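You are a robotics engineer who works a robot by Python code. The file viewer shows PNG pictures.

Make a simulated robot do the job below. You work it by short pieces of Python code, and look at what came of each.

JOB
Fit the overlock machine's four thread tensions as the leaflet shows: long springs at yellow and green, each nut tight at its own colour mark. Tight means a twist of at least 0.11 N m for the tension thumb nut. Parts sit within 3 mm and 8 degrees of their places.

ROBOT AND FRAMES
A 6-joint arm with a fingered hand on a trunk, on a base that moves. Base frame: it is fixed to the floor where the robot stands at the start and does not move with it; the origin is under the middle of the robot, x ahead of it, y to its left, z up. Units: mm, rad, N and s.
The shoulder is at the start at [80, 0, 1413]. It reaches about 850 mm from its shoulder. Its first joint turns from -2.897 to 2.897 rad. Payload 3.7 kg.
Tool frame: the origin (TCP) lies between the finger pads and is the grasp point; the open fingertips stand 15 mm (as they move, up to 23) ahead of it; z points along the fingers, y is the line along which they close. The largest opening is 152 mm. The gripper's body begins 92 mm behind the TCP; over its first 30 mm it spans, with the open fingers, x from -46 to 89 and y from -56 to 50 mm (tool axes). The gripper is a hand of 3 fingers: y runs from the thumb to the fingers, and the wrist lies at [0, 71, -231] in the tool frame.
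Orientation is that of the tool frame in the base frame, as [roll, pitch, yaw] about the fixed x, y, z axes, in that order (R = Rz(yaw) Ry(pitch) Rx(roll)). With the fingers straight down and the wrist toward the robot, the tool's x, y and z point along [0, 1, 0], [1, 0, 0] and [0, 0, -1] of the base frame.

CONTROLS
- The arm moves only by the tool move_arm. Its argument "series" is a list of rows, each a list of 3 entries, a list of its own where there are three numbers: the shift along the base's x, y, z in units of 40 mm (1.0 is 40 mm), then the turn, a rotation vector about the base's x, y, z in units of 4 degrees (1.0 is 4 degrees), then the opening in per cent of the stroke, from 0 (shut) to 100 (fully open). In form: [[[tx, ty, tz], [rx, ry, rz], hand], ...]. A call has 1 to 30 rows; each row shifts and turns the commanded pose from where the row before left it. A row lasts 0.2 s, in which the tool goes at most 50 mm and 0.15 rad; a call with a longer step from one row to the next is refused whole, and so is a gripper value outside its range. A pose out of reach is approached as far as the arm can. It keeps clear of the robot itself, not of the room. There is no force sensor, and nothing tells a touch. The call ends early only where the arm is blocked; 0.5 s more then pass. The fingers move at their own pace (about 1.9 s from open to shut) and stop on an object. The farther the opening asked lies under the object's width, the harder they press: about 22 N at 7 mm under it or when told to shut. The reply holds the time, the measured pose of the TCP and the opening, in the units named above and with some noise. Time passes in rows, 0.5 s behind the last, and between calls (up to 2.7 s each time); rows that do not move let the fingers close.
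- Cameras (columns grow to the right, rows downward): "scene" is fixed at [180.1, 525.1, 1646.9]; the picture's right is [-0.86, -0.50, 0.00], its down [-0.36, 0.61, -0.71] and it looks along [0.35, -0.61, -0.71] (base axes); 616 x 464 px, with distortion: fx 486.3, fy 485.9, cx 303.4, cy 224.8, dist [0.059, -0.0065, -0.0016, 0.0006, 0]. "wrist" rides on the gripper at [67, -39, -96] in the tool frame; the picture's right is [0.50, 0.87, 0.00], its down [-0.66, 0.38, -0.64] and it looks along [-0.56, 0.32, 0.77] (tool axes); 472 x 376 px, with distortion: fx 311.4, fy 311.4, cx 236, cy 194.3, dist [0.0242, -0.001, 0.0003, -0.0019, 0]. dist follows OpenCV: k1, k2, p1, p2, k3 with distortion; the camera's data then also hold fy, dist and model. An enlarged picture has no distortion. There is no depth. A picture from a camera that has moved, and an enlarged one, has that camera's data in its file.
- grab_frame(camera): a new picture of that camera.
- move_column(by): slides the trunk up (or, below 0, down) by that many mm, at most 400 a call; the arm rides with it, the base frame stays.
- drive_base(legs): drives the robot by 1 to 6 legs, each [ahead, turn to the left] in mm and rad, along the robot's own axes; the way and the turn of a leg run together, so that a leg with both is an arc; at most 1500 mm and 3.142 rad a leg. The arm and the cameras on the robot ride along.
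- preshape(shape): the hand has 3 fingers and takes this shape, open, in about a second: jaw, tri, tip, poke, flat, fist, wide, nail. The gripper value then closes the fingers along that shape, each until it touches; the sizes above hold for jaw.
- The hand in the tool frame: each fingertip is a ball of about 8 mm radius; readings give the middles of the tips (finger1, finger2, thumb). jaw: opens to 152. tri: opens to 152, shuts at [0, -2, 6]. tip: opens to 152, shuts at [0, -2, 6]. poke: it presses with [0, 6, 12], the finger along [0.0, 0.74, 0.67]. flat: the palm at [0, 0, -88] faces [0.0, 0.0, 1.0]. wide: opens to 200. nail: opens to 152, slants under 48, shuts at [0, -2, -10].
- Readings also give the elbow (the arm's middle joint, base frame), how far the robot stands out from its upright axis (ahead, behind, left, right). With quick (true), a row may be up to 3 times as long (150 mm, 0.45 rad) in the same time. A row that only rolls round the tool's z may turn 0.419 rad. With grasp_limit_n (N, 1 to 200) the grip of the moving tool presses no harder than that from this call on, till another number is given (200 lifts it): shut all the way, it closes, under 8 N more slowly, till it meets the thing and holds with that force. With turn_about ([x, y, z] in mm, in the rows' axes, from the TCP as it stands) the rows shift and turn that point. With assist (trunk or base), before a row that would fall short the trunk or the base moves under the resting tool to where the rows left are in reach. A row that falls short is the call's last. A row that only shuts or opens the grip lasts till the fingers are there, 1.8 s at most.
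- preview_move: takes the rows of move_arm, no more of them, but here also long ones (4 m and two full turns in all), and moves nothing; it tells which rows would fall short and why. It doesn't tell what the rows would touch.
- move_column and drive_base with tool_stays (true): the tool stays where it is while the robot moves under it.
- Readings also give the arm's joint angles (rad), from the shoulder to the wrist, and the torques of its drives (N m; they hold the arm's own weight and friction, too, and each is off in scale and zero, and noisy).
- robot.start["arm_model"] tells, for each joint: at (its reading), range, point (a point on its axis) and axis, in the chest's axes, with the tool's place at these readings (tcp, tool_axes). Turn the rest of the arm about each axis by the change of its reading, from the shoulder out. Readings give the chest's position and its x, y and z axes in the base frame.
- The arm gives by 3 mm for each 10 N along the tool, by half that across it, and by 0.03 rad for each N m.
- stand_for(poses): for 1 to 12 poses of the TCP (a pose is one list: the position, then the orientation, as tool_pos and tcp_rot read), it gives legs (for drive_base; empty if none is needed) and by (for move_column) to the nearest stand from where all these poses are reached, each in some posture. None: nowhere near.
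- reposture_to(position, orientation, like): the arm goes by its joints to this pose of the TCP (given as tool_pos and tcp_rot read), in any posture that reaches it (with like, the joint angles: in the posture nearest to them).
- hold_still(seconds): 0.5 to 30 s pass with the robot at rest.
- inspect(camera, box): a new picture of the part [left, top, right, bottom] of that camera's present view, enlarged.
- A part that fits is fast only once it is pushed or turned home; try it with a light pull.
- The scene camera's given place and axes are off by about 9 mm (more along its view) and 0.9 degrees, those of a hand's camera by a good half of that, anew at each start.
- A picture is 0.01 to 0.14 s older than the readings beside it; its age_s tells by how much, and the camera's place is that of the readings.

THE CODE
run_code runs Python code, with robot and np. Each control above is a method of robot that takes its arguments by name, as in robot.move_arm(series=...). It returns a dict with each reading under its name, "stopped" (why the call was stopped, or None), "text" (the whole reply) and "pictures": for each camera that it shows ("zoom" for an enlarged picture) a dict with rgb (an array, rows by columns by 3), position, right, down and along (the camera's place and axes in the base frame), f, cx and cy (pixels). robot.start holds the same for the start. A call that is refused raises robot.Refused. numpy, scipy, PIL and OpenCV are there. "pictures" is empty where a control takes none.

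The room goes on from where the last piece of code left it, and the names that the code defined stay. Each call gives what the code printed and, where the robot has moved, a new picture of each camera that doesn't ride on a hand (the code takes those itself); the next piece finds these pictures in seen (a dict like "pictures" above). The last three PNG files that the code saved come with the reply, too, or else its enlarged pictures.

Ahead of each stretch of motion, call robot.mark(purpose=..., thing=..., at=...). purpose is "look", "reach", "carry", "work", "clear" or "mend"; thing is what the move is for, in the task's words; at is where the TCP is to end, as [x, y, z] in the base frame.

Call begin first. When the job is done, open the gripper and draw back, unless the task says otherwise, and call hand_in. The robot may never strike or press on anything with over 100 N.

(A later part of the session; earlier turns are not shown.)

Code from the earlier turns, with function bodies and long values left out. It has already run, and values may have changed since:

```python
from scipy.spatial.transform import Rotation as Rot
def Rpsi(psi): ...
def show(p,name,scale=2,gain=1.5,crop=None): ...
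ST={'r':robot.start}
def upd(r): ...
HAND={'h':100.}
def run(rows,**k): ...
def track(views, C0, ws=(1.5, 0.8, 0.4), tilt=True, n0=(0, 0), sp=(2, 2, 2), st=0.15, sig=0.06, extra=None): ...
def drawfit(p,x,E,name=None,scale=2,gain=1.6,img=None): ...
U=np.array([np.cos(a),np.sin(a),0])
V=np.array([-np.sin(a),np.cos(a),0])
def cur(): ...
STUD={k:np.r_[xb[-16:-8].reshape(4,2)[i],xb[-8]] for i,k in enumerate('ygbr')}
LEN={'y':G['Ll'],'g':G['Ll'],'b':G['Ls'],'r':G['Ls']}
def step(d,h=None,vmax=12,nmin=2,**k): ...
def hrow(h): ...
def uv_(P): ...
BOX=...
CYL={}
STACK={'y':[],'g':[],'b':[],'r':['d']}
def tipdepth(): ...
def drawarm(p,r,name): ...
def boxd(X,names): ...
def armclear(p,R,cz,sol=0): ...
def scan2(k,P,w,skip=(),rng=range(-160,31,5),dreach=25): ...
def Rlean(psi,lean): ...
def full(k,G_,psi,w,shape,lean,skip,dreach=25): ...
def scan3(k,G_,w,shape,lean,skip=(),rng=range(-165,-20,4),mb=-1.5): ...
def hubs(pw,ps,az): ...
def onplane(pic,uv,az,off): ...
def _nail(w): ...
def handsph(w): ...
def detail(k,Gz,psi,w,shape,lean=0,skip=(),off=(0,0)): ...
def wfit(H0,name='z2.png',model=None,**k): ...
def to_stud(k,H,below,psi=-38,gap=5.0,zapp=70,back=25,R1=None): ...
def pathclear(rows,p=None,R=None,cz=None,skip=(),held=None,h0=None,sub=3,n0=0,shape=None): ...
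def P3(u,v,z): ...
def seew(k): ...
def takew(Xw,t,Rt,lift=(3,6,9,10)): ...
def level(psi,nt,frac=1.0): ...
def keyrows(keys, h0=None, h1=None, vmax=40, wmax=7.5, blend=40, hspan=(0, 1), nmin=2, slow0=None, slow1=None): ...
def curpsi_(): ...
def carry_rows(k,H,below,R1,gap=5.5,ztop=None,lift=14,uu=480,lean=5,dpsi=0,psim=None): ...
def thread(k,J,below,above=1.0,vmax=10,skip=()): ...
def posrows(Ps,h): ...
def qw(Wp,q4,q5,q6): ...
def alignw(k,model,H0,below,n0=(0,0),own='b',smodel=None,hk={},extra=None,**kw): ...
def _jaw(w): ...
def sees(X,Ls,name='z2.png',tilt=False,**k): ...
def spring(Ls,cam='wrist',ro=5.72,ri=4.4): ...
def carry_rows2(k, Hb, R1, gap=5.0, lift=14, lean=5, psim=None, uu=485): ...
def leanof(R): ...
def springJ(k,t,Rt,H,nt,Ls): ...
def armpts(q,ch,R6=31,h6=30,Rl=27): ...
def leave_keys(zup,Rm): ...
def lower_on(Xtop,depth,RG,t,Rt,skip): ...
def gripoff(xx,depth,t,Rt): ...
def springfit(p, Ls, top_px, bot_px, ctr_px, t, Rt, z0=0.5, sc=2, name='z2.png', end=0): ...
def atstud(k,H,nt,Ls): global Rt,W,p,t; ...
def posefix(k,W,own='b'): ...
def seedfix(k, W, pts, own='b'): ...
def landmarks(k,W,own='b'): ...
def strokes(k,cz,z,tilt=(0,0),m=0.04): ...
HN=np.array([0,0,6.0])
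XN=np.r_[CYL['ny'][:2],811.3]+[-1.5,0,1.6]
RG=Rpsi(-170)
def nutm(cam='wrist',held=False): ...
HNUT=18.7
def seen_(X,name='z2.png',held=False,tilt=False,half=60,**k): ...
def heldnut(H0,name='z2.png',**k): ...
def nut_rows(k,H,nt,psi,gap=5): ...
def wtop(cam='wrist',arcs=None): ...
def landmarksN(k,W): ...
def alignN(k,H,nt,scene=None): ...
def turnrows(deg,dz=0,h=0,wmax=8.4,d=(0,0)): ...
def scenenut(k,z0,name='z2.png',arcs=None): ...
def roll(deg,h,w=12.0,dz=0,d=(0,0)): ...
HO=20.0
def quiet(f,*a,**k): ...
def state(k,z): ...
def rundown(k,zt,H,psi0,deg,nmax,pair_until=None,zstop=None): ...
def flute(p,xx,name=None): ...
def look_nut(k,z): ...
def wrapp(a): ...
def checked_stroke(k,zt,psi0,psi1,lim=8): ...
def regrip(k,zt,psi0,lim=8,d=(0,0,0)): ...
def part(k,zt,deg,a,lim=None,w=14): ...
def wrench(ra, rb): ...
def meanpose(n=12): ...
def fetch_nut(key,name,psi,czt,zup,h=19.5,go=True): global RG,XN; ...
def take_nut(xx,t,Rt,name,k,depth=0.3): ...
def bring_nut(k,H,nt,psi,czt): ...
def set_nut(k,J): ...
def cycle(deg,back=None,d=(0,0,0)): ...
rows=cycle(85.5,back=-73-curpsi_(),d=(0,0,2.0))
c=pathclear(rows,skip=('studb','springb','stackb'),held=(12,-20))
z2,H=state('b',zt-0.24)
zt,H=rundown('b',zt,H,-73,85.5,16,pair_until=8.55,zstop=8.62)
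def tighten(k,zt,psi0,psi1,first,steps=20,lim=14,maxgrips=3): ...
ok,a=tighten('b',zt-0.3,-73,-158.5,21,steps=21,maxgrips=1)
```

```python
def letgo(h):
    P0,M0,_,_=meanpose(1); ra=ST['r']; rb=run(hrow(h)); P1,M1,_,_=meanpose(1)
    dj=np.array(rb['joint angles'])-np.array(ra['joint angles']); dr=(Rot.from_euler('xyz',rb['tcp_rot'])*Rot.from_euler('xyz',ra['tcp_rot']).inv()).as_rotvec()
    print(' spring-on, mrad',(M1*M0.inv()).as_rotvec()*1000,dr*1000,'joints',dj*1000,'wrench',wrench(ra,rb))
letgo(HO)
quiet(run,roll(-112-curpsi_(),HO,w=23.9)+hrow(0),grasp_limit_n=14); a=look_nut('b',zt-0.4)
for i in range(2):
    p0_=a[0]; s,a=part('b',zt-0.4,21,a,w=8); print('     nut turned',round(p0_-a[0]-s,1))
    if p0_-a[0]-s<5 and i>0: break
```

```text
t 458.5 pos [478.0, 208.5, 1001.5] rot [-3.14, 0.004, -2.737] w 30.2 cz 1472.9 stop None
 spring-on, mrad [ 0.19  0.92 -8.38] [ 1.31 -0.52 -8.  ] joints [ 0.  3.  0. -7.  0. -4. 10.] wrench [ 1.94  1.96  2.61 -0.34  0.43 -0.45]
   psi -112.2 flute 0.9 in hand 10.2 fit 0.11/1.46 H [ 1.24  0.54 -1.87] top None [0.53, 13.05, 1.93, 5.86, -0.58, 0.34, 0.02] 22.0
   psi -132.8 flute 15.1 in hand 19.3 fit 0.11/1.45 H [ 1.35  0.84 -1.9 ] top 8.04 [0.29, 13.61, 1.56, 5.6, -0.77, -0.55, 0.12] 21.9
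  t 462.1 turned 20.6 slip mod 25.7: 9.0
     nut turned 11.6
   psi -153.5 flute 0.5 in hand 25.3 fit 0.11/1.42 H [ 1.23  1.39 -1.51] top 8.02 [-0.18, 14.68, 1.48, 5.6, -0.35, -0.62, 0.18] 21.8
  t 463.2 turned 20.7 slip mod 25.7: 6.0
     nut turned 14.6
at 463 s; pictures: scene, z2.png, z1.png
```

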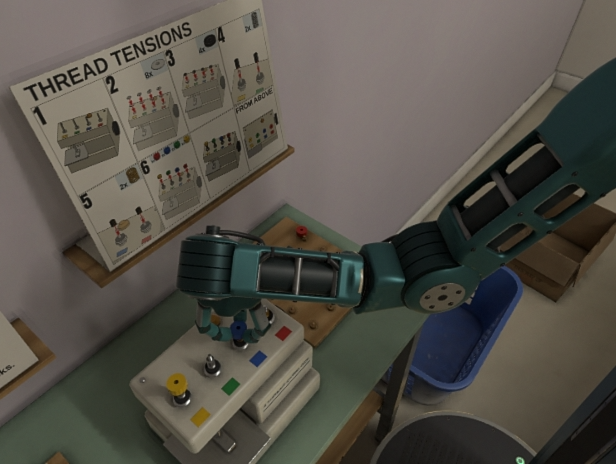

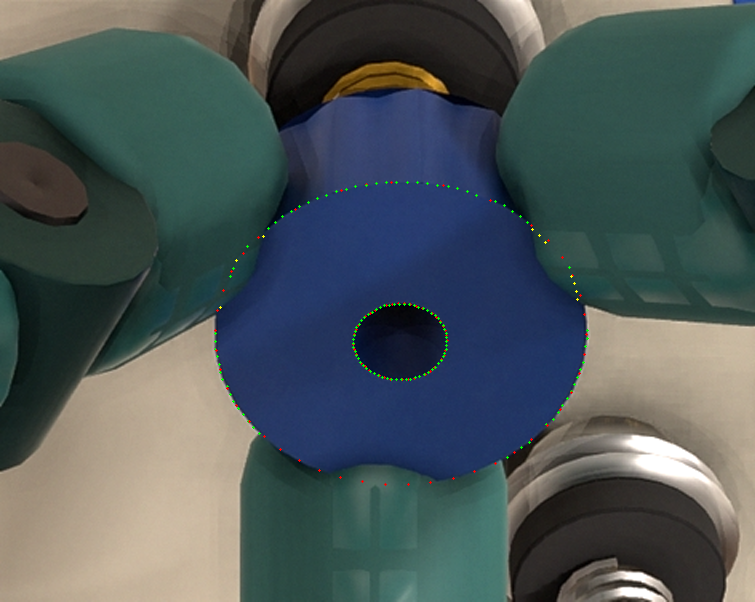

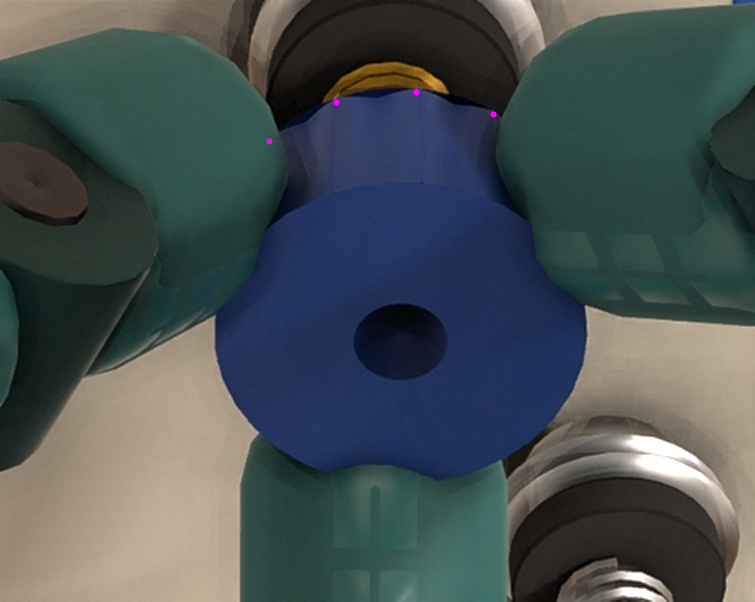

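```python
import inspect as _ins
robot.mark(purpose='clear',thing='blue thumb nut',at=[float(v) for v in cur()[0]])
letgo(24.5)
STACK['b'].append('n'); CYL['nutb']=(STUD['b'][0],STUD['b'][1],13.5,1002.3)
print(CYL, STACK, HAND)
print(ST['r']['text'])
```

```text
t 465.0 pos [477.5, 209.1, 1001.3] rot [-3.14, -0.001, -2.69] w 37.1 cz 1472.8 stop None
 spring-on, mrad [ 0.76 -0.94 -8.81] [ -1.33   2.69 -12.  ] joints [ -2.   5.   0. -11.   2.  -3.   9.] wrench [-1.76  1.04  3.68 -0.06  0.18 -0.43]
{'study': (np.float64(498.8370624866764), np.float64(326.67062898390367), 3.2, np.float64(1001.0950667448432)), 'studg': (np.float64(488.2087640193277), np.float64(267.50077924629227), 3.2, np.float64(1001.0950667448432)), 'studb': (np.float64(477.5916451055063), np.float64(208.35587003858674), 3.2, np.float64(993.9950667448433)), 'studr': (np.float64(466.9678124025508), np.float64(149.2481206089285), 3.2, np.float64(993.9950667448433)), 'pd1': (np.float64(408.8187453105914), np.float64(-142.20994164745008), 7.2, 801), 'qd1': (np.float64(408.8187453105914), np.float64(-142.20994164745008), 2.7, 806), 'pd2': (np.float64(419.5606092359928), np.float64(-85.17398593098821), 7.2, 801), 'qd2': (np.float64(419.5606092359928), np.float64(-85.17398593098821), 2.7, 806), 'pd3': (np.float64(430.2733264199718), np.float64(-28.10047714895587), 7.2, 801), 'qd3': (np.float64(430.2733264199718), np.float64(-28.10047714895587), 2.7, 806), 'pd4': (np.float64(440.9849064031206), np.float64(28.987110792096484), 7.2, 801), 'qd4': (np.float64(440.9849064031206), np.float64(28.987110792096484), 2.7, 806), 'pd5': (np.float64(464.8944684415203), np.float64(-152.81697344339955), 7.2, 801), 'qd5': (np.float64(464.8944684415203), np.float64(-152.81697344339955), 2.7, 806), 'pd6': (np.float64(475.6265015327753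), np.float64(-95.70107669718158), 7.2, 801), 'qd6': (np.float64(475.6265015327753), np.float64(-95.70107669718158), 2.7, 806), 'pd7': (np.float64(486.3290075609657), np.float64(-38.65136478335053), 7.2, 801), 'qd7': (np.float64(486.3290075609657), np.float64(-38.65136478335053), 2.7, 806), 'pd8': (np.float64(497.03694381489646), np.float64(18.385862769531627), 7.2, 801), 'qd8': (np.float64(497.03694381489646), np.float64(18.385862769531627), 2.7, 806), 'peg0': (np.float64(520.9583487128727), np.float64(-163.4211133526567), 7.0, 801), 'pin0': (np.float64(520.9583487128727), np.float64(-163.4211133526567), 2.6, 807), 'peg1': (np.float64(531.6903818041277), np.float64(-106.30521660643873), 7.0, 801), 'pin1': (np.float64(531.6903818041277), np.float64(-106.30521660643873), 2.6, 807), 'peg2': (np.float64(542.3928878323181), np.float64(-49.255504692607694), 7.0, 801), 'pin2': (np.float64(542.3928878323181), np.float64(-49.255504692607694), 2.6, 807), 'peg3': (np.float64(553.1008240862488), np.float64(7.781722860274465), 7.0, 801), 'pin3': (np.float64(553.1008240862488), np.float64(7.781722860274465), 2.6, 807), 'peg4': (np.float64(577.0222289842251), np.float64(-174.02525326191386), 5.5, 801), 'pin4': (np.float64(577.0222289842251), np.float64(-174.02525326191386), 3.2, 806.3), 'peg5': (np.float64(587.75426207548), np.float64(-116.9093565156959), 5.5, 801), 'pin5': (np.float64(587.75426207548), np.float64(-116.9093565156959), 3.2, 806.3), 'peg6': (np.float64(598.4567681036705), np.float64(-59.85964460186486), 5.5, 801), 'pin6': (np.float64(598.4567681036705), np.float64(-59.85964460186486), 3.2, 806.3), 'peg7': (np.float64(609.1647043576013), np.float64(-2.8224170489826967), 5.5, 801), 'pin7': (np.float64(609.1647043576013), np.float64(-2.8224170489826967), 3.2, 806.3), 'nr':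 (np.float64(590.7537713698362), np.float64(-184.9119672620899), 13.4, 811.3), 'ng': (np.float64(545.6591597438975), np.float64(-86.82012861563373), 13.4, 811.3), 'stacky': (np.float64(498.8370624866764), np.float64(326.67062898390367), 13.5, np.float64(969.5450667448432)), 'stackg': (np.float64(488.2087640193277), np.float64(267.50077924629227), 13.5, np.float64(969.5450667448432)), 'stackb': (np.float64(477.5916451055063), np.float64(208.35587003858674), 13.5, np.float64(969.5450667448432)), 'stackr': (np.float64(466.9678124025508), np.float64(149.2481206089285), 13.5, np.float64(969.5450667448432)), 'springy': (np.float64(498.8370624866764), np.float64(326.67062898390367), 6, 990.6), 'springg': (np.float64(488.2087640193277), np.float64(267.50077924629227), 6, 990.6), 'springb': (np.float64(477.5916451055063), np.float64(208.35587003858674), 6, 983.6), 'springr': (np.float64(466.9678124025508), np.float64(149.2481206089285), 6, 983.6), 'nuty': (np.float64(498.8370624866764), np.float64(326.67062898390367), 13.5, 1009.5), 'nutb': (np.float64(477.5916451055063), np.float64(208.35587003858674), 13.5, 1002.3)} {'y': ['d', 'd', 'w', 'L', 'n'], 'g': ['d', 'd', 'w', 'L'], 'b': ['d', 'd', 'w', 'S', 'n'], 'r': ['d', 'd', 'w', 'S']} {'h': 24.5}
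time_s: 465.0
tool_pos: [477.5, 209.1, 1001.3]
tcp_rot: [-3.14, -0.001, -2.69]
gripper_width: 37.1
shape: jaw
fingertips: [[22.9, 13.6, 6.2], [-23.1, 12.7, 5.7], [0.1, -27.2, 5.8]]
joint angles: [-0.641, 0.504, 0.0, 1.347, -0.735, -1.904, -1.616]
joint torques: [0.17, 13.61, 1.61, 5.02, -0.44, 0.06, 0.08]
elbow: [236.3, 116.9, 1192.6]
joints allow a turn about the tool's z of: [0.175, -1.396]
trunk travel left (down, up): [-835.0, 5.0]
robot x, y, heading: [1.9, 0.4, -0.001]
stands out: [529.0, 268.0, 334.0, 304.0]
chest position: [0.9, 1.3, 1472.8]
chest axes: [[1.0, 0.0, 0.0], [0.0, 1.0, 0.0], [0.0, 0.0, 1.0]]
at 465 s; pictures: scene
```

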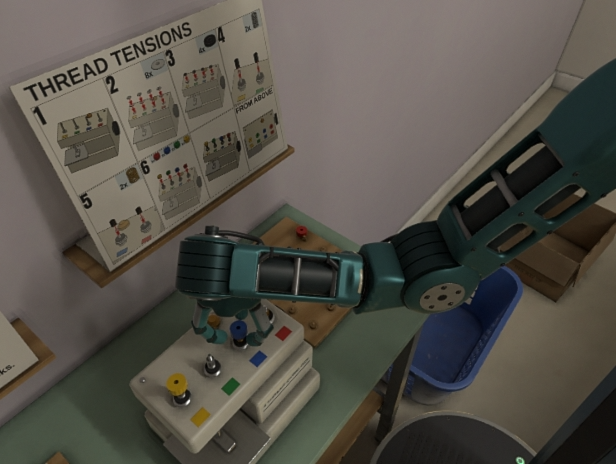

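```python
res=fetch_nut('nr','red thumb nut',-143,1362,zup=1028,go=False)
print(res)
```

```text
13 rows, joint margin 0.07, reach margin 92, side {'B'} {'nutb': 3.9, 'studg': 18.0, 'springg': 20.5, 'studr': 24.7, 'stackg': 28.6, 'springr': 30.1}
  1 rows, joint margin 0.55, reach margin 128, side {'B'} {'shelf': 45.0, 'leaflet': 55.4, 'arm-leaflet': 84.5, 'arm-shelf': 91.9, 'pin0': 108.4, 'ng': 108.7}
  1 rows, joint margin 0.55, reach margin 128, side {'B'} {'pin0': 54.1, 'shelf': 55.5, 'pin1': 57.1, 'ng': 57.2, 'peg0': 58.9, 'nr': 61.3}
  6 rows, joint margin 0.55, reach margin 37, side {'B'} {'nr': 6.5, 'arm-shelf': 7.2, 'pin4': 13.7, 'peg4': 16.9, 'shelf': 21.7, 'arm-leaflet': 22.5}
  1 rows, joint margin 0.70, reach margin 28, side {'B'} {'peg4': 4.6, 'pin4': 5.4, 'arm-shelf': 19.5, 'pin5': 27.5, 'peg5': 28.7, 'peg0': 30.1}
None
at 465 s; pictures: none, as the robot has not moved
```

```python
for psi,cz in ((-143,1350),(-143,1340),(-143,1375),(-147,1362),(-139,1362)):
    print(psi,cz)
    try: fetch_nut('nr','red thumb nut',psi,cz,zup=1028,go=False)
    except AssertionError as e: print('assert',e)
import dis
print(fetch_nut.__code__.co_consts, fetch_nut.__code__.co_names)
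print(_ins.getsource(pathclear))
```

```text
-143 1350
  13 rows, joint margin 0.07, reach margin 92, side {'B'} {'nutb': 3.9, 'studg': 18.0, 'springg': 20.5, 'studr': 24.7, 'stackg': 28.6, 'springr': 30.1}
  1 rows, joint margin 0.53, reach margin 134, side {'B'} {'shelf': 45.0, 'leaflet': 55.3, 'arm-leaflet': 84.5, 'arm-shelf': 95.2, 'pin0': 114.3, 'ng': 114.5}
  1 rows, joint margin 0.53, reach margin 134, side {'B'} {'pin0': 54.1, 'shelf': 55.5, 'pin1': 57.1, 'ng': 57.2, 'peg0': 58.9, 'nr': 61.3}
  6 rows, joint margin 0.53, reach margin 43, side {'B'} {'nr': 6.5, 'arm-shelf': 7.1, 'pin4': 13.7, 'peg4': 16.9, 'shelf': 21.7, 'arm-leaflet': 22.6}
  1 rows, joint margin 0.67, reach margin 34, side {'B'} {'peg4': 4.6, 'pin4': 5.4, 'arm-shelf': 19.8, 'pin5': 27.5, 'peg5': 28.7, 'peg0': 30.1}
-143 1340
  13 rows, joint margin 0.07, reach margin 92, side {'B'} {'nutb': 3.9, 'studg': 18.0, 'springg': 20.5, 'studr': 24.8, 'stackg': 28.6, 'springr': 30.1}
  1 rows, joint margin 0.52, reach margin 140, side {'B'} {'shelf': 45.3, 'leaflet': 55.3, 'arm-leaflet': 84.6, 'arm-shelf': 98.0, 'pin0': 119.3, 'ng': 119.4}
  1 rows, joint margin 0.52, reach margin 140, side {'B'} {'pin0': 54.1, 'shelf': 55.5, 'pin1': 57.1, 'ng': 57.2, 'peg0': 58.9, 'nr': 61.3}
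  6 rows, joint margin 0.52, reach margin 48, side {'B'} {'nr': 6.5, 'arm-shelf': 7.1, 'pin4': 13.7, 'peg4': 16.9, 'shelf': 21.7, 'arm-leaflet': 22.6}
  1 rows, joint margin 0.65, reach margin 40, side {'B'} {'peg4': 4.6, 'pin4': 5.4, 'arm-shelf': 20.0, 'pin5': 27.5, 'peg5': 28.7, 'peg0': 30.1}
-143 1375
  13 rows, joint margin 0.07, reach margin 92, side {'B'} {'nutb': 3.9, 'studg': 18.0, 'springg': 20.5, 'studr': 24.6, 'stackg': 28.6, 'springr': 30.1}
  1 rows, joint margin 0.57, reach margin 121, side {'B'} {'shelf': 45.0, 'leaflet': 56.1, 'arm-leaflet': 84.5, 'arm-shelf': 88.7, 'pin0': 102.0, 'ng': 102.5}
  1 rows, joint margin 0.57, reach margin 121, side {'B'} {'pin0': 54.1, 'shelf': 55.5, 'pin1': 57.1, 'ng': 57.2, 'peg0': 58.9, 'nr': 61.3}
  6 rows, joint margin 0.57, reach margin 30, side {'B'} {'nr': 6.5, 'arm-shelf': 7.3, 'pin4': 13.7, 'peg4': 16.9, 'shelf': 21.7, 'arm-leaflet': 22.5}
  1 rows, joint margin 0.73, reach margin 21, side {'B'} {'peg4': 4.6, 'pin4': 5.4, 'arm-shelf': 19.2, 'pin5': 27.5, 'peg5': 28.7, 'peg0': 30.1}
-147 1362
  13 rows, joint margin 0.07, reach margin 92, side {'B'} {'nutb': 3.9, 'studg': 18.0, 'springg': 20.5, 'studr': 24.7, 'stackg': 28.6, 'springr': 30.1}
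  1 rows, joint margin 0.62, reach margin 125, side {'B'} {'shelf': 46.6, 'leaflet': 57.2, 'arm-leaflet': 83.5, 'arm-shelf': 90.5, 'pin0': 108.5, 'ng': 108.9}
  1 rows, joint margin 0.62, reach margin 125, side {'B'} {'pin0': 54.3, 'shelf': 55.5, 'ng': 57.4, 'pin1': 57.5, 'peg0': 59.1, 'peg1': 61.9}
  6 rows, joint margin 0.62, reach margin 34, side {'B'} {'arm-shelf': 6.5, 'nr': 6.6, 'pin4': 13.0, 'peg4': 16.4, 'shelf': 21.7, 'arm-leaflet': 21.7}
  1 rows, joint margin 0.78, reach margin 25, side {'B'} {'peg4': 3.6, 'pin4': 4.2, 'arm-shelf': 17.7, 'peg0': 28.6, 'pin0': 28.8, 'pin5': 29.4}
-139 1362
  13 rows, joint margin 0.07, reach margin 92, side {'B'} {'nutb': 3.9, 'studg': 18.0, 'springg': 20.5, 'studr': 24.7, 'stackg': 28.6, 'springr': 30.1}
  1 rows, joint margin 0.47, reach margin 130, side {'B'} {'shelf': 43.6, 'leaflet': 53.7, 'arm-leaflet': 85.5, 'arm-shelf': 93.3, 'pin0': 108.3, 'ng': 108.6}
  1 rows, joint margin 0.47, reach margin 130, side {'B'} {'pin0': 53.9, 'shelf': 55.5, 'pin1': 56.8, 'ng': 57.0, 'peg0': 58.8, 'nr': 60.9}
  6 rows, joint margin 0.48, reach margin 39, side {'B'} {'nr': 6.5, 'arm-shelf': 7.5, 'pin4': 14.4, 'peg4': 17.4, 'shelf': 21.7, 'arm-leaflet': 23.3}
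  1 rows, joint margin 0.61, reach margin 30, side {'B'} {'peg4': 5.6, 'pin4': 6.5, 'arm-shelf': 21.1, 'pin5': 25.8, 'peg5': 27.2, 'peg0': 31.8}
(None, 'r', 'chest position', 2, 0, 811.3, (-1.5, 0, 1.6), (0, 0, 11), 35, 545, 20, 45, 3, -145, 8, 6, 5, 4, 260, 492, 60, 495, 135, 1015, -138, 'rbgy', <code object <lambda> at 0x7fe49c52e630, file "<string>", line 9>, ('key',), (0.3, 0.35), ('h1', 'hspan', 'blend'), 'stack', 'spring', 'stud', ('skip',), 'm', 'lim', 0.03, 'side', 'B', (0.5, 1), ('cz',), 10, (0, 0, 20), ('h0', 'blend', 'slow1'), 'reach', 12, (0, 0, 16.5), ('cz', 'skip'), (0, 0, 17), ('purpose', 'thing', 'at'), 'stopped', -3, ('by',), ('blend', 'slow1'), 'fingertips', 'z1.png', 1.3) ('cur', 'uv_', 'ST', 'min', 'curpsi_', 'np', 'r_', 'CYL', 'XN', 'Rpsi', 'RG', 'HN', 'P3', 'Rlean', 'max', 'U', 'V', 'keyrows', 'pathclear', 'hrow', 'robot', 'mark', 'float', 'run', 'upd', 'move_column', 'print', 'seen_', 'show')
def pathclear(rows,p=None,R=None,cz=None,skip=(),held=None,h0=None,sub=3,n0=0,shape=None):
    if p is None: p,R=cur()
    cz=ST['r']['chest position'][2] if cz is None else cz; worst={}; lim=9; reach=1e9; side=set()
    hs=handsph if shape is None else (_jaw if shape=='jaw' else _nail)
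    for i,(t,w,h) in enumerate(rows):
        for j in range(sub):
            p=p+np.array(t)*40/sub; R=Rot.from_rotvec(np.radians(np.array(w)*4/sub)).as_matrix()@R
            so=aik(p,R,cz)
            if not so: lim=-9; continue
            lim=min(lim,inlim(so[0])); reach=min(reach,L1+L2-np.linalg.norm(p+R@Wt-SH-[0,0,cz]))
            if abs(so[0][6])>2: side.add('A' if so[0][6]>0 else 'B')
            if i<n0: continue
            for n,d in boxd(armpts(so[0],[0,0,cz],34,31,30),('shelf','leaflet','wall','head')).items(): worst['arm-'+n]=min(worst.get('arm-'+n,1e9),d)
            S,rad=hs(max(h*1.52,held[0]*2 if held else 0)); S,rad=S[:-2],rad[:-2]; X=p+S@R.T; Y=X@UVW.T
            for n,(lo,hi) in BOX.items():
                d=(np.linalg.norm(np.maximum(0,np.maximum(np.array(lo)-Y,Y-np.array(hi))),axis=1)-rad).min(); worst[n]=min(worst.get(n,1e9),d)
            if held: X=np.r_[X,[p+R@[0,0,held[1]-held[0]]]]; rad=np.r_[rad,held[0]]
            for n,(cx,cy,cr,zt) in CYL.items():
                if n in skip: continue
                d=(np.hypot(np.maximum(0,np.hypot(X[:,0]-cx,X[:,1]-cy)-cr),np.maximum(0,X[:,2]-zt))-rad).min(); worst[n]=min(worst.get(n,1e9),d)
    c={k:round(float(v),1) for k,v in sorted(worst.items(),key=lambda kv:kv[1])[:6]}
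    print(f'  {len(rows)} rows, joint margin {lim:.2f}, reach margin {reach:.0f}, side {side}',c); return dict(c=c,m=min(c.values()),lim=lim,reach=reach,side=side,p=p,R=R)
at 465 s; pictures: none, as the robot has not moved
```

```python
print(BOX); print(RG if not callable(RG) else 'fn', HN, XN)
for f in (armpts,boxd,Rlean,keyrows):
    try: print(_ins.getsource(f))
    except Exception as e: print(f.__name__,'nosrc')
dis.dis(fetch_nut)
```

```text
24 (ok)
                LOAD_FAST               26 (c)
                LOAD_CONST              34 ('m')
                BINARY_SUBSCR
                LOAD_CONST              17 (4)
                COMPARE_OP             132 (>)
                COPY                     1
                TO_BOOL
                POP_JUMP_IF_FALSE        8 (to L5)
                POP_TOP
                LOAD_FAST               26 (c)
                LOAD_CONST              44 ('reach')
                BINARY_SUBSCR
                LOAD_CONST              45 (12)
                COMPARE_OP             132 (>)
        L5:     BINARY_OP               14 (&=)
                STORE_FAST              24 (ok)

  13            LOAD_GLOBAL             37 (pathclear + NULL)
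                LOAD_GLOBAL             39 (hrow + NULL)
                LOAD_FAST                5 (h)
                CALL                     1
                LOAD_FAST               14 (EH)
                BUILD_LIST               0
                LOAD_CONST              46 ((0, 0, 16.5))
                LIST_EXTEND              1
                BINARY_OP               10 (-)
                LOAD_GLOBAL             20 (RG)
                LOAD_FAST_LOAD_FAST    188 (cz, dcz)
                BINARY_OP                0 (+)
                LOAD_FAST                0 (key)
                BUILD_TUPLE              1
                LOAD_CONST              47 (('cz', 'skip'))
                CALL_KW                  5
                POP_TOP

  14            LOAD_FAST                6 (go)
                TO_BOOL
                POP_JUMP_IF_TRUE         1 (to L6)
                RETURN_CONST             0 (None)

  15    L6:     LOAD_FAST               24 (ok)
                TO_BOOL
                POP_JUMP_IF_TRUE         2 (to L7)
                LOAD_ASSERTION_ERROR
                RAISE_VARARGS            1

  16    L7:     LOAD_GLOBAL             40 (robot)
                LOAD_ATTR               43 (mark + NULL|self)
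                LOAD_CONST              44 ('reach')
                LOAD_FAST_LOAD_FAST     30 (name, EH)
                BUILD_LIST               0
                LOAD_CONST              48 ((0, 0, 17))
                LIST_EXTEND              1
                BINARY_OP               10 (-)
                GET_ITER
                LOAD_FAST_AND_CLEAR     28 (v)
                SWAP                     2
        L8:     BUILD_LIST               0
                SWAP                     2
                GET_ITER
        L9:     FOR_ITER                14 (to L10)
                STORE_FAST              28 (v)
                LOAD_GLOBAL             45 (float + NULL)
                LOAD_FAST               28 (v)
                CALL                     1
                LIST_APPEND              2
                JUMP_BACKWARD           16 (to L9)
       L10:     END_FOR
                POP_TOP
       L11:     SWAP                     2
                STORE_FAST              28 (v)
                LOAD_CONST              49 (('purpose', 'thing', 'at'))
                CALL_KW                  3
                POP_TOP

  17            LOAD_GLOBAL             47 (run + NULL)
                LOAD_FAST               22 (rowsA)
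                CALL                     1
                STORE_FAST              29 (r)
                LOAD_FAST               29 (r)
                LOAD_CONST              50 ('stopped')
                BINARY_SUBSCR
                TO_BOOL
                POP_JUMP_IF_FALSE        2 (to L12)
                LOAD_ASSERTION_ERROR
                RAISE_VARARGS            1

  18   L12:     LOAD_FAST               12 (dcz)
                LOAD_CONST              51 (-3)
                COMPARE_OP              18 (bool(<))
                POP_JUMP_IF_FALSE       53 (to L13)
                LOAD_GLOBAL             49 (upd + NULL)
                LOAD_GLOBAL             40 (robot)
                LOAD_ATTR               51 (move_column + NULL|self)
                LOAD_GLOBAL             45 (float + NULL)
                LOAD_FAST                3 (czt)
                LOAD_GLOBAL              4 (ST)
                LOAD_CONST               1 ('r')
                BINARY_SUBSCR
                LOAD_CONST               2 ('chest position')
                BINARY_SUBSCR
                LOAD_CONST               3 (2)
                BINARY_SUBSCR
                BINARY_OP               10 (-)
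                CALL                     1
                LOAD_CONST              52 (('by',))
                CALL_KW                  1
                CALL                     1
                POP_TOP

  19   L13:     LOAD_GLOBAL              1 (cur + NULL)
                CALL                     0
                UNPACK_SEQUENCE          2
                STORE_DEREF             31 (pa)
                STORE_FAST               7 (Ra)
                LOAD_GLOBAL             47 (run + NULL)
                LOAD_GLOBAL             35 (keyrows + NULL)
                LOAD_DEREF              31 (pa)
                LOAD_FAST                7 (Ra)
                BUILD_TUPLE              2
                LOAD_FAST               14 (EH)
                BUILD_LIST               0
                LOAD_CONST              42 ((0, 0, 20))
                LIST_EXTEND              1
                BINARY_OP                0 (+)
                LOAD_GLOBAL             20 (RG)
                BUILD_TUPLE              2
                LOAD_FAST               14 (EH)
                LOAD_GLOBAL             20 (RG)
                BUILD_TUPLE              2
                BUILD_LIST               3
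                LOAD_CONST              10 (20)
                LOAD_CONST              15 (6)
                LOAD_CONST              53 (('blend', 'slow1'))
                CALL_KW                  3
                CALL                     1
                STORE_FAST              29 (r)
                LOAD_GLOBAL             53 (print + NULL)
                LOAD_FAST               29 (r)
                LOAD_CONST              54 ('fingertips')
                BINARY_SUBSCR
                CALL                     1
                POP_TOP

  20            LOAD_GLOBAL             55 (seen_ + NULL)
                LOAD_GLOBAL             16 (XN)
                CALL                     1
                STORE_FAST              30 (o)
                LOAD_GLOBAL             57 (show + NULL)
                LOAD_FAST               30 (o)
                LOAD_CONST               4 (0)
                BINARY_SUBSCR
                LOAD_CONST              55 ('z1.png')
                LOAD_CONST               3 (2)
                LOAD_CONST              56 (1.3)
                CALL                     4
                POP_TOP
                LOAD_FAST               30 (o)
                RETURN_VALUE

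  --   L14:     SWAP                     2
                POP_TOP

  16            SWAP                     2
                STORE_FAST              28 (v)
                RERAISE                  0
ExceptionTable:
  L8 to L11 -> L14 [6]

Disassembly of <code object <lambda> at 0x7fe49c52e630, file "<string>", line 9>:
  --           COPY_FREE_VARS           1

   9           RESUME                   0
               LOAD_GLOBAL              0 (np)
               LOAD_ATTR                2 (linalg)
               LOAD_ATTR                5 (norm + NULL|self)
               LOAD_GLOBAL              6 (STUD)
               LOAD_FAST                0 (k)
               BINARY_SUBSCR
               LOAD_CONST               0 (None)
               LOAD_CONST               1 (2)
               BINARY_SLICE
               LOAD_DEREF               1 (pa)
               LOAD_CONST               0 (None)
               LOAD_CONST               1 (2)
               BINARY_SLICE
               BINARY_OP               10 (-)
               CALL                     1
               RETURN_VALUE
at 465 s; pictures: none, as the robot has not moved
```

```python
print(BOX); print(RG, HN, XN)
ins_=list(dis.get_instructions(fetch_nut))
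line=None; out={}
for i in ins_:
    if i.positions.lineno is None: continue
    out.setdefault(i.positions.lineno,[]).append((i.argrepr or i.opname) if i.opname not in('CALL','BUILD_LIST','BUILD_TUPLE','BINARY_SUBSCR') else {'CALL':'()','BUILD_LIST':'[]','BUILD_TUPLE':'T','BINARY_SUBSCR':'@'}[i.opname])
for l in range(2,13): print(l,' '.join(out.get(l,[])).replace(' + NULL',''))
```

```text
{'head': ([374, 198, 784], [516, 448, 951.5]), 'body': ([338, 196, 784], [516, 448, 912]), 'wheel': ([418, 171, 830], [492, 200, 903]), 'knob': ([480, 281, 950], [511, 312, 964]), 'shelf': ([630, -78, 1029], [740, 395, 1044]), 'leaflet': ([639, -60, 1044], [740, 372, 1400]), 'wall': ([732, -2000, 0], [900, 2000, 2000])}
[[-0.75 -0.66 -0.  ]
 [-0.66  0.75  0.  ]
 [ 0.    0.   -1.  ]] [0. 0. 6.] [ 589.25 -184.91  812.9 ]
2 
3 cur () UNPACK_SEQUENCE pa Ra uv_ pa () UNPACK_SEQUENCE u0, v0 _ ST 'r' @ 'chest position' @ 2 @ cz min 0 czt, cz - () dcz curpsi_ () ps
4 np r_ CYL key @ None 2 BINARY_SLICE 811.3 T @ [] (-1.5, 0, 1.6) LIST_EXTEND + XN Rpsi psi () RG XN [] (0, 0, 11) LIST_EXTEND + RG HN @ - EH uv_ EH () UNPACK_SEQUENCE un vn _
5 P3 min un 35 - 545 () vn 20 + EH 2 @ 45 + dcz - () stage Rlean psi 3 () Rs Rlean max ps -145 () 2 () Ru
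6 pa Ra T np r_ pa None 2 BINARY_SLICE zup 8 - T @ Ra T np r_ pa None 2 BINARY_SLICE zup 6 + T @ U 6 * + V 5 * - Rlean ps 4 + 2 () T [] ks
7 v0 260 bool(>) to L1 ks P3 492 v0 60 - zup 2 + () None T [] += ks
8 ks P3 495 135 1015 () Rlean -138 5 () T stage Rs T [] += ks
9 min 'rbgy' pa T <code object <lambda> at 0x7fe49c52e630, file "<string>", line 9> MAKE_FUNCTION closure ('key',) CALL_KW own
10 keyrows ks h (0.3, 0.35) 35 ('h1', 'hspan', 'blend') CALL_KW rowsA pathclear rowsA 'stack' own + 'spring' own + 'stud' own + T ('skip',) CALL_KW a a 'm' @ 3 > COPY TO_BOOL to L2 POP_TOP a 'lim' @ 0.03 > COPY TO_BOOL to L2 POP_TOP a 'side' @ 'B' BUILD_SET <= ok
11 (0.5, 1) GET_ITER to L4 f_ pathclear hrow h () stage 0 0 dcz f_ * [] + Rs cz, dcz f_ * + ('cz',) CALL_KW c ok c 'm' @ 10 > &= ok to L3 END_FOR POP_TOP
12 keyrows stage 0 0 dcz [] + Rs T EH [] (0, 0, 20) LIST_EXTEND + RG T EH RG T [] h 20 6 ('h0', 'blend', 'slow1') CALL_KW rowsB pathclear rowsB stage 0 0 dcz [] + Rs cz, dcz + ('cz',) CALL_KW c ok c 'm' @ 4 > COPY TO_BOOL to L5 POP_TOP c 'reach' @ 12 > &= ok
at 465 s; pictures: none, as the robot has not moved
```

```python
def fetch_nut2(key,name,psi,czt,zup,h=19.5,go=True,wp=(10,16)):
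    global XN,RG
    pa,Ra=cur(); u0,v0,_=uv_(pa); cz=ST['r']['chest position'][2]; dcz=min(0,czt-cz); ps=curpsi_()
    XN=np.r_[CYL[key][:2],811.3]+[-1.5,0,1.6]; RG=Rpsi(psi); EH=XN+[0,0,11]-RG@HN; un,vn,_=uv_(EH)
    stage=P3(min(un-35,545),vn+20,EH[2]+45-dcz); Rs=Rlean(psi,3)
    ks=[(pa,Ra),(np.r_[pa[:2],zup-8],Ra),(np.r_[pa[:2],zup+6]+U*6-V*5,Rlean(ps+4,2))]
    if v0>260: ks+=[(P3(492,v0-60,zup+2),None)]
    if v0>100: ks+=[(P3(495,135,1015),Rlean(-138,5))]
    ks+=[(stage,Rs)]
    own=min('rbgy',key=lambda k:np.linalg.norm(STUD[k][:2]-pa[:2]))
    rowsA=keyrows(ks,h1=h,hspan=(0.3,0.35),blend=35); a=pathclear(rowsA,skip=('stack'+own,'spring'+own,'stud'+own)); ok=a['m']>3 and a['lim']>0.03 and a['side']<={'B'}
    for f_ in (0.5,1): c=pathclear(hrow(h),stage+[0,0,dcz*f_],Rs,cz=cz+dcz*f_); ok&=c['m']>10
    W_=EH+[0,0,wp[1]]-U*wp[0]
    rowsB=keyrows([(stage+[0,0,dcz],Rs),(W_,RG),(EH,RG)],h0=h,blend=20,slow1=6); c=pathclear(rowsB,stage+[0,0,dcz],Rs,cz=cz+dcz); ok&=c['m']>4 and c['reach']>12
    pathclear(hrow(h),EH,RG,cz=cz+dcz,skip=(key,)); pathclear(hrow(h),EH-[0,0,16.5],RG,cz=cz+dcz,skip=(key,))
    if not go: return ok
    assert ok
    robot.mark(purpose='reach',thing=name,at=[float(v) for v in EH-[0,0,17]])
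    r=run(rowsA); assert not r['stopped']
    if dcz<-3: upd(robot.move_column(by=float(czt-ST['r']['chest position'][2])))
    pa,Ra=cur(); r=run(keyrows([(pa,Ra),(W_,RG),(EH,RG)],blend=20,slow1=6)); print(r['fingertips'])
    o=seen_(XN); show(o[0],'z1.png',2,1.3); return o
for psi in (-139,-134):
  for wp in ((10,14),(14,10)):
    print(psi,wp,fetch_nut2('nr','red thumb nut',psi,1362,1028,go=False,wp=wp))
```

```text
13 rows, joint margin 0.07, reach margin 92, side {'B'} {'nutb': 3.9, 'studg': 18.0, 'springg': 20.5, 'studr': 24.7, 'stackg': 28.6, 'springr': 30.1}
  1 rows, joint margin 0.47, reach margin 130, side {'B'} {'shelf': 43.6, 'leaflet': 53.7, 'arm-leaflet': 85.5, 'arm-shelf': 93.3, 'pin0': 108.3, 'ng': 108.6}
  1 rows, joint margin 0.47, reach margin 130, side {'B'} {'pin0': 53.9, 'shelf': 55.5, 'pin1': 56.8, 'ng': 57.0, 'peg0': 58.8, 'nr': 60.9}
  5 rows, joint margin 0.48, reach margin 39, side {'B'} {'nr': 6.5, 'arm-shelf': 14.1, 'pin4': 14.4, 'peg4': 17.4, 'shelf': 28.8, 'arm-leaflet': 29.0}
  1 rows, joint margin 0.57, reach margin 39, side {'B'} {'arm-shelf': 14.1, 'pin4': 14.4, 'peg4': 17.4, 'arm-leaflet': 29.0, 'pin5': 35.9, 'peg5': 37.0}
  1 rows, joint margin 0.61, reach margin 30, side {'B'} {'peg4': 5.6, 'pin4': 6.5, 'arm-shelf': 21.1, 'pin5': 25.8, 'peg5': 27.2, 'peg0': 31.8}
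-139 (10, 14) True
  13 rows, joint margin 0.07, reach margin 92, side {'B'} {'nutb': 3.9, 'studg': 18.0, 'springg': 20.5, 'studr': 24.7, 'stackg': 28.6, 'springr': 30.1}
  1 rows, joint margin 0.47, reach margin 130, side {'B'} {'shelf': 43.6, 'leaflet': 53.7, 'arm-leaflet': 85.5, 'arm-shelf': 93.3, 'pin0': 108.3, 'ng': 108.6}
  1 rows, joint margin 0.47, reach margin 130, side {'B'} {'pin0': 53.9, 'shelf': 55.5, 'pin1': 56.8, 'ng': 57.0, 'peg0': 58.8, 'nr': 60.9}
  5 rows, joint margin 0.48, reach margin 39, side {'B'} {'nr': 6.5, 'arm-shelf': 14.1, 'pin4': 14.4, 'peg4': 17.4, 'arm-leaflet': 29.0, 'pin0': 33.0}
  1 rows, joint margin 0.57, reach margin 39, side {'B'} {'arm-shelf': 14.1, 'pin4': 14.4, 'peg4': 17.4, 'arm-leaflet': 29.0, 'pin5': 35.9, 'peg5': 37.0}
  1 rows, joint margin 0.61, reach margin 30, side {'B'} {'peg4': 5.6, 'pin4': 6.5, 'arm-shelf': 21.1, 'pin5': 25.8, 'peg5': 27.2, 'peg0': 31.8}
-139 (14, 10) True
  13 rows, joint margin 0.07, reach margin 92, side {'B'} {'nutb': 3.9, 'studg': 18.0, 'springg': 20.5, 'studr': 24.7, 'stackg': 28.6, 'springr': 30.1}
  1 rows, joint margin 0.38, reach margin 133, side {'B'} {'shelf': 41.9, 'leaflet': 51.7, 'arm-leaflet': 86.6, 'arm-shelf': 95.1, 'pin0': 108.2, 'ng': 108.5}
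  1 rows, joint margin 0.38, reach margin 133, side {'B'} {'pin0': 53.7, 'shelf': 55.5, 'pin1': 56.5, 'ng': 56.9, 'peg0': 58.7, 'nr': 60.4}
  5 rows, joint margin 0.38, reach margin 42, side {'B'} {'nr': 6.4, 'arm-shelf': 15.0, 'pin4': 15.4, 'peg4': 18.2, 'shelf': 28.8, 'arm-leaflet': 31.0}
  1 rows, joint margin 0.46, reach margin 42, side {'B'} {'arm-shelf': 15.0, 'pin4': 15.4, 'peg4': 18.2, 'arm-leaflet': 31.0, 'pin5': 34.8, 'peg5': 36.0}
  1 rows, joint margin 0.49, reach margin 33, side {'B'} {'peg4': 6.9, 'pin4': 7.9, 'arm-shelf': 23.2, 'pin5': 24.0, 'peg5': 25.6, 'peg0': 34.2}
-134 (10, 14) True
  13 rows, joint margin 0.07, reach margin 92, side {'B'} {'nutb': 3.9, 'studg': 18.0, 'springg': 20.5, 'studr': 24.7, 'stackg': 28.6, 'springr': 30.1}
  1 rows, joint margin 0.38, reach margin 133, side {'B'} {'shelf': 41.9, 'leaflet': 51.7, 'arm-leaflet': 86.6, 'arm-shelf': 95.1, 'pin0': 108.2, 'ng': 108.5}
  1 rows, joint margin 0.38, reach margin 133, side {'B'} {'pin0': 53.7, 'shelf': 55.5, 'pin1': 56.5, 'ng': 56.9, 'peg0': 58.7, 'nr': 60.4}
  5 rows, joint margin 0.38, reach margin 42, side {'B'} {'nr': 6.4, 'arm-shelf': 15.0, 'pin4': 15.4, 'peg4': 18.2, 'arm-leaflet': 31.0, 'shelf': 33.3}
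  1 rows, joint margin 0.46, reach margin 42, side {'B'} {'arm-shelf': 15.0, 'pin4': 15.4, 'peg4': 18.2, 'arm-leaflet': 31.0, 'pin5': 34.8, 'peg5': 36.0}
  1 rows, joint margin 0.49, reach margin 33, side {'B'} {'peg4': 6.9, 'pin4': 7.9, 'arm-shelf': 23.2, 'pin5': 24.0, 'peg5': 25.6, 'peg0': 34.2}
-134 (14, 10) True
at 465 s; pictures: none, as the robot has not moved
```

```python
W,t,Rt,xx,p=fetch_nut2('nr','red thumb nut',-136,1362,1028,wp=(10,14))
```

```text
13 rows, joint margin 0.07, reach margin 92, side {'B'} {'nutb': 3.9, 'studg': 18.0, 'springg': 20.5, 'studr': 24.7, 'stackg': 28.6, 'springr': 30.1}
  1 rows, joint margin 0.42, reach margin 132, side {'B'} {'shelf': 42.6, 'leaflet': 52.5, 'arm-leaflet': 86.2, 'arm-shelf': 94.4, 'pin0': 108.2, 'ng': 108.5}
  1 rows, joint margin 0.42, reach margin 132, side {'B'} {'pin0': 53.8, 'shelf': 55.5, 'pin1': 56.6, 'ng': 57.0, 'peg0': 58.7, 'nr': 60.6}
  5 rows, joint margin 0.42, reach margin 41, side {'B'} {'nr': 6.4, 'arm-shelf': 14.7, 'pin4': 15.0, 'peg4': 17.9, 'shelf': 28.8, 'arm-leaflet': 30.3}
  1 rows, joint margin 0.50, reach margin 41, side {'B'} {'arm-shelf': 14.7, 'pin4': 15.0, 'peg4': 17.9, 'arm-leaflet': 30.3, 'pin5': 35.2, 'peg5': 36.4}
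  1 rows, joint margin 0.54, reach margin 32, side {'B'} {'peg4': 6.4, 'pin4': 7.4, 'arm-shelf': 22.3, 'pin5': 24.6, 'peg5': 26.2, 'peg0': 33.3}
t 468.1 pos [526.3, -152.4, 985.5] rot [-3.098, 0.033, -2.376] w 29.8 cz 1472.8 stop None
t 469.9 pos [527.3, -153.3, 875.1] rot [-3.096, 0.033, -2.376] w 29.8 cz 1364.1 stop None
t 471.4 pos [589.3, -184.6, 830.4] rot [3.14, 0.001, -2.366] w 29.8 cz 1364.1 stop None
[[20.1, 11.7, 6.4], [-20.4, 12.2, 5.6], [0.2, -23.2, 6.3]]
nut [ 589.54 -185.04  811.15] [-0.  0.] [(20, 8), (26, 11), (29, 13)] tool [-0.85 -0.21 18.7 ] TCP [ 588.79 -185.54  829.85]
at 471 s; pictures: scene, z2.png, z1.png
```

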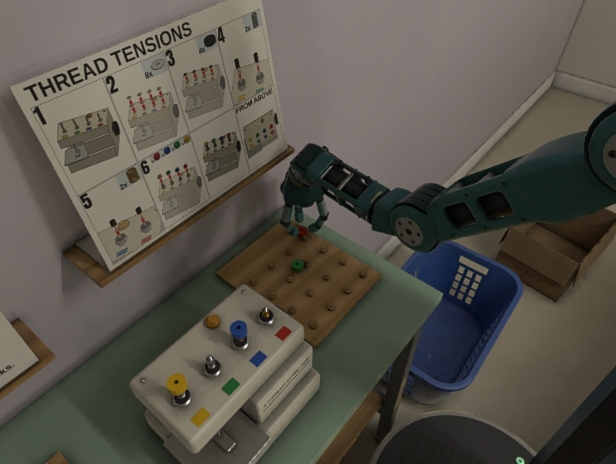

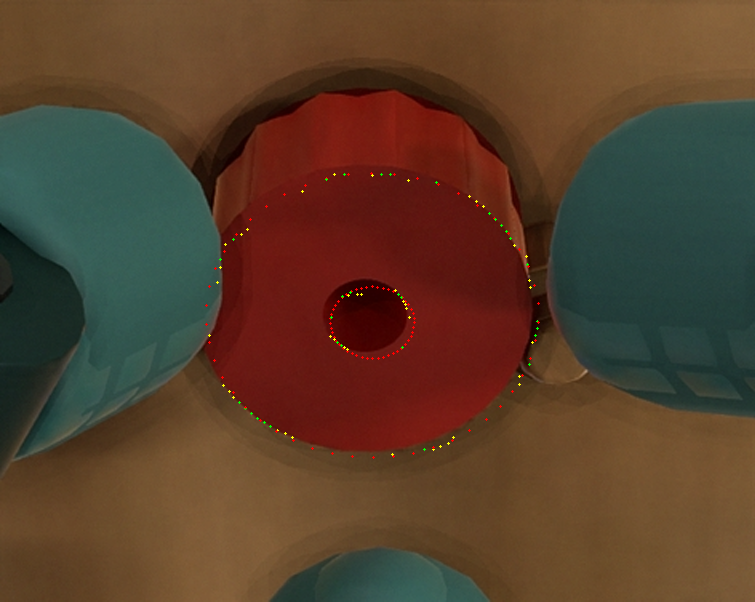

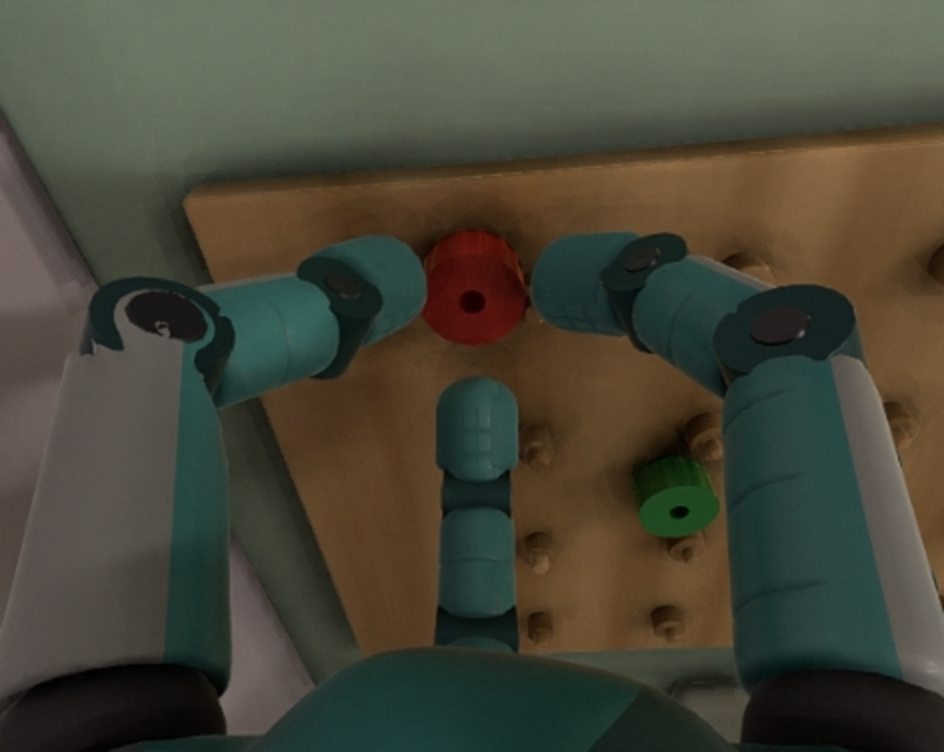

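```python
def refit(p,X,name='z2.png',span=1.2):
    best=None; M=nutm()
    for dx in (-span,0,span):
        for dy in (-span,0,span):
            x_,E,info,sd=track([(p,M)],X+[dx,dy,0],ws=(1.2,0.7,0.4),tilt=False,sp=(2,2,1.5)); sc=sum(i[1] for i in info)
            if best is None or sc>best[0]: best=(sc,x_,E,info)
    _,x_,E,info=best; drawfit(p,x_,E,name,scale=1.6); print(x_[:3],info); return x_
xx=refit(p,xx[:3]); print(Rt.T@(xx[:3]-t))
```

```text
[ 589.88 -186.08  811.56] [(60, 60), (60, 57), (48, 44)]
[-0.36 -1.19 18.29]
at 471 s; pictures: z2.png
```

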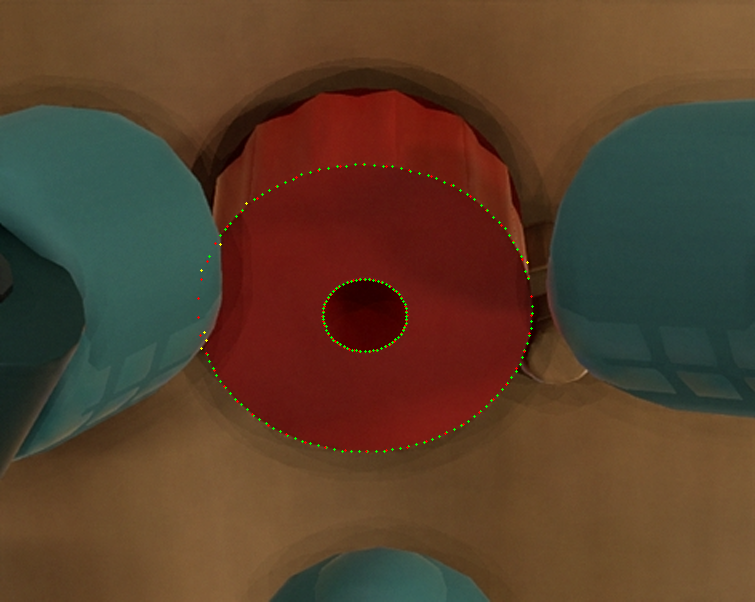

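```python
def take_nut2(xx,t,Rt,name,k,depth=0.3,back=(0,0,4,5)):
    d=xx[:3]-(t+Rt@[0,0,depth]); print('step',d)
    pa,Ra=cur(); lift=[[list((np.array([0,0,z])-U*b)/40),[0,0,0],0] for z,b in zip((3,8,11,6),back)]
    c=pathclear(lift,pa+d,Ra,skip=('n'+k,),held=(13,19.5)); assert c['m']>3
    r=run(step(d,vmax=8,nmin=3)+hrow(HAND['h'])+hrow(0)*3,grasp_limit_n=7); print(r['fingertips']); assert 17.5<r['gripper_width']<24.5
    robot.mark(purpose='carry',thing=name,at=[float(v) for v in STUD[k]+[0,0,LEN[k]+13]])
    r=run(lift); print(r['fingertips'])
    return heldnut(np.array([0,0,depth]))
H,nt,xx,p=take_nut2(xx,t,Rt,'red thumb nut','r')
```

```text
step [  1.08  -0.55 -17.99]
  4 rows, joint margin 0.46, reach margin 30, side {'B'} {'peg4': 0.2, 'pin4': 1.4, 'arm-shelf': 15.0, 'pin5': 26.6, 'peg5': 27.9, 'arm-leaflet': 30.9}
Traceback (most recent call last):
  File "code231", line 9, in <module>
    H,nt,xx,p=take_nut2(xx,t,Rt,'red thumb nut','r')
              ~~~~~~~~~^^^^^^^^^^^^^^^^^^^^^^^^^^^^^
  File "code231", line 4, in take_nut2
    c=pathclear(lift,pa+d,Ra,skip=('n'+k,),held=(13,19.5)); assert c['m']>3
                                                                   ^^^^^^^^
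AssertionError
at 471 s; pictures: none, as the robot has not moved
```

```python
def take_nut2(xx,t,Rt,name,k,depth=0.3,back=(0,0,0,6)):
    d=xx[:3]-(t+Rt@[0,0,depth]); print('step',d)
    pa,Ra=cur(); lift=[[list((np.array([0,0,z])-U*b)/40),[0,0,0],0] for z,b in zip((3,8,11,6),back)]
    c=pathclear([[a_,b_,17.5] for a_,b_,_ in lift],pa+d,Ra,skip=('n'+k,)); assert c['m']>3
    r=run(step(d,vmax=8,nmin=3)+hrow(HAND['h'])+hrow(0)*3,grasp_limit_n=7); print(r['fingertips']); assert 17.5<r['gripper_width']<24.5
    robot.mark(purpose='carry',thing=name,at=[float(v) for v in STUD[k]+[0,0,LEN[k]+13]])
    r=run(lift); print(r['fingertips'])
    return heldnut(np.array([0,0,depth]))
H,nt,xx,p=take_nut2(xx,t,Rt,'red thumb nut','r')
```

```text
step [  1.08  -0.55 -17.99]
  4 rows, joint margin 0.47, reach margin 30, side {'B'} {'peg4': 6.0, 'pin4': 7.1, 'arm-shelf': 11.7, 'pin5': 26.4, 'arm-leaflet': 27.6, 'peg5': 27.7}
t 473.7 pos [590.2, -185.8, 810.8] rot [3.14, 0.001, -2.366] w 23.2 cz 1364.1 stop None
[[15.8, 8.9, 6.0], [-15.8, 8.6, 5.4], [0.1, -17.5, 4.9]]
t 474.9 pos [582.9, -183.8, 840.5] rot [-3.141, 0.001, -2.366] w 22.8 cz 1364.1 stop None
[[15.8, 8.9, 6.0], [-15.8, 8.6, 5.4], [0.7, -18.1, 5.7]]
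nut in tool [ 0.7  -0.16 -1.49] tilt [ 0.09 -1.43] axis in tool [ 0.79 -1.04] [(60, 60), (39, 39), (40, 33)]
at 475 s; pictures: scene, z2.png
```

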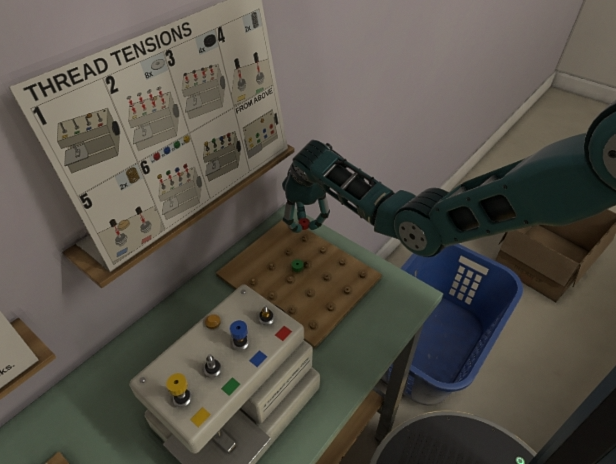

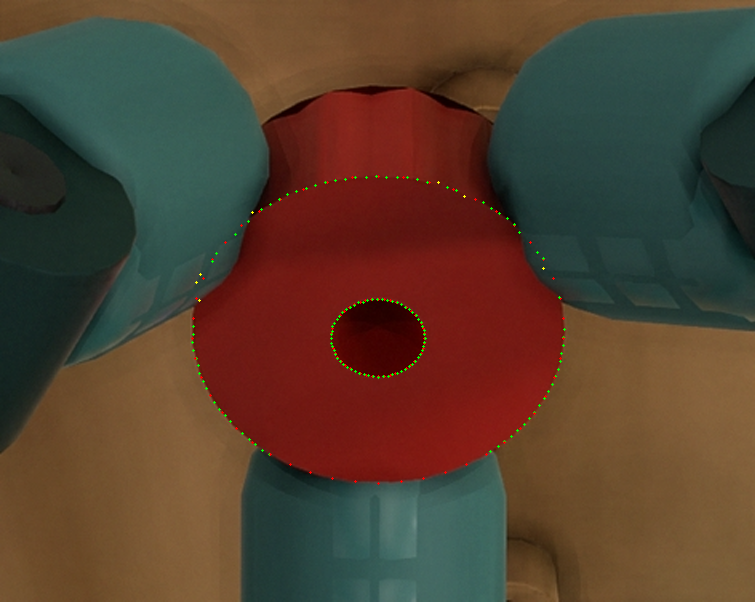

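```python
CYL.pop('nr')
pa,Ra=cur(); u0,v0,_=uv_(pa); ps=curpsi_(); cz=ST['r']['chest position'][2]; czt=1475; dcz=czt-cz
stage=P3(540,v0+35,pa[2]+35); Rs=Rlean(min(ps+10,-130),2)
pathclear(keyrows([(pa,Ra),(stage,Rs)]),held=(13,19.5))
for psi in (-80,-84):
    R1=Rpsi(psi); Hb=H-nt*HNUT; T=STUD['r']+[0,0,LEN['r']+5]-R1@Hb-[0.3,0.2,0.6]
    rows=keyrows([(stage+[0,0,dcz],Rs),(P3(490,135,1022),Rlean(-112,2)),(T+[0,0,10],R1),(T,R1)],blend=40,slow1=7)
    pathclear(rows,stage+[0,0,dcz],Rs,cz=czt,skip=('studr',),held=(13,19.5))
for z in (1006,1002): print(strokes('r',1475,z))
print(uv_(STUD['r']), ST['r']['trunk travel left (down, up)'])
```

```text
5 rows, joint margin 0.33, reach margin 54, side {'B'} {'arm-shelf': 15.4, 'pin4': 17.0, 'peg4': 21.8, 'shelf': 29.4, 'arm-leaflet': 31.4, 'pin0': 35.8}
  12 rows, joint margin 0.06, reach margin 138, side {'B'} {'springr': 12.5, 'stackr': 26.6, 'nutb': 26.6, 'shelf': 34.5, 'studb': 39.4, 'springb': 41.3}
  11 rows, joint margin 0.13, reach margin 138, side {'B'} {'springr': 12.5, 'nutb': 24.9, 'stackr': 26.6, 'shelf': 34.6, 'studb': 37.8, 'springb': 40.1}
(-79, -158, 79)
(-79, -159, 80)
[431.14 233.35 957.55] [-724.0, 116.0]
at 475 s; pictures: none, as the robot has not moved
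```

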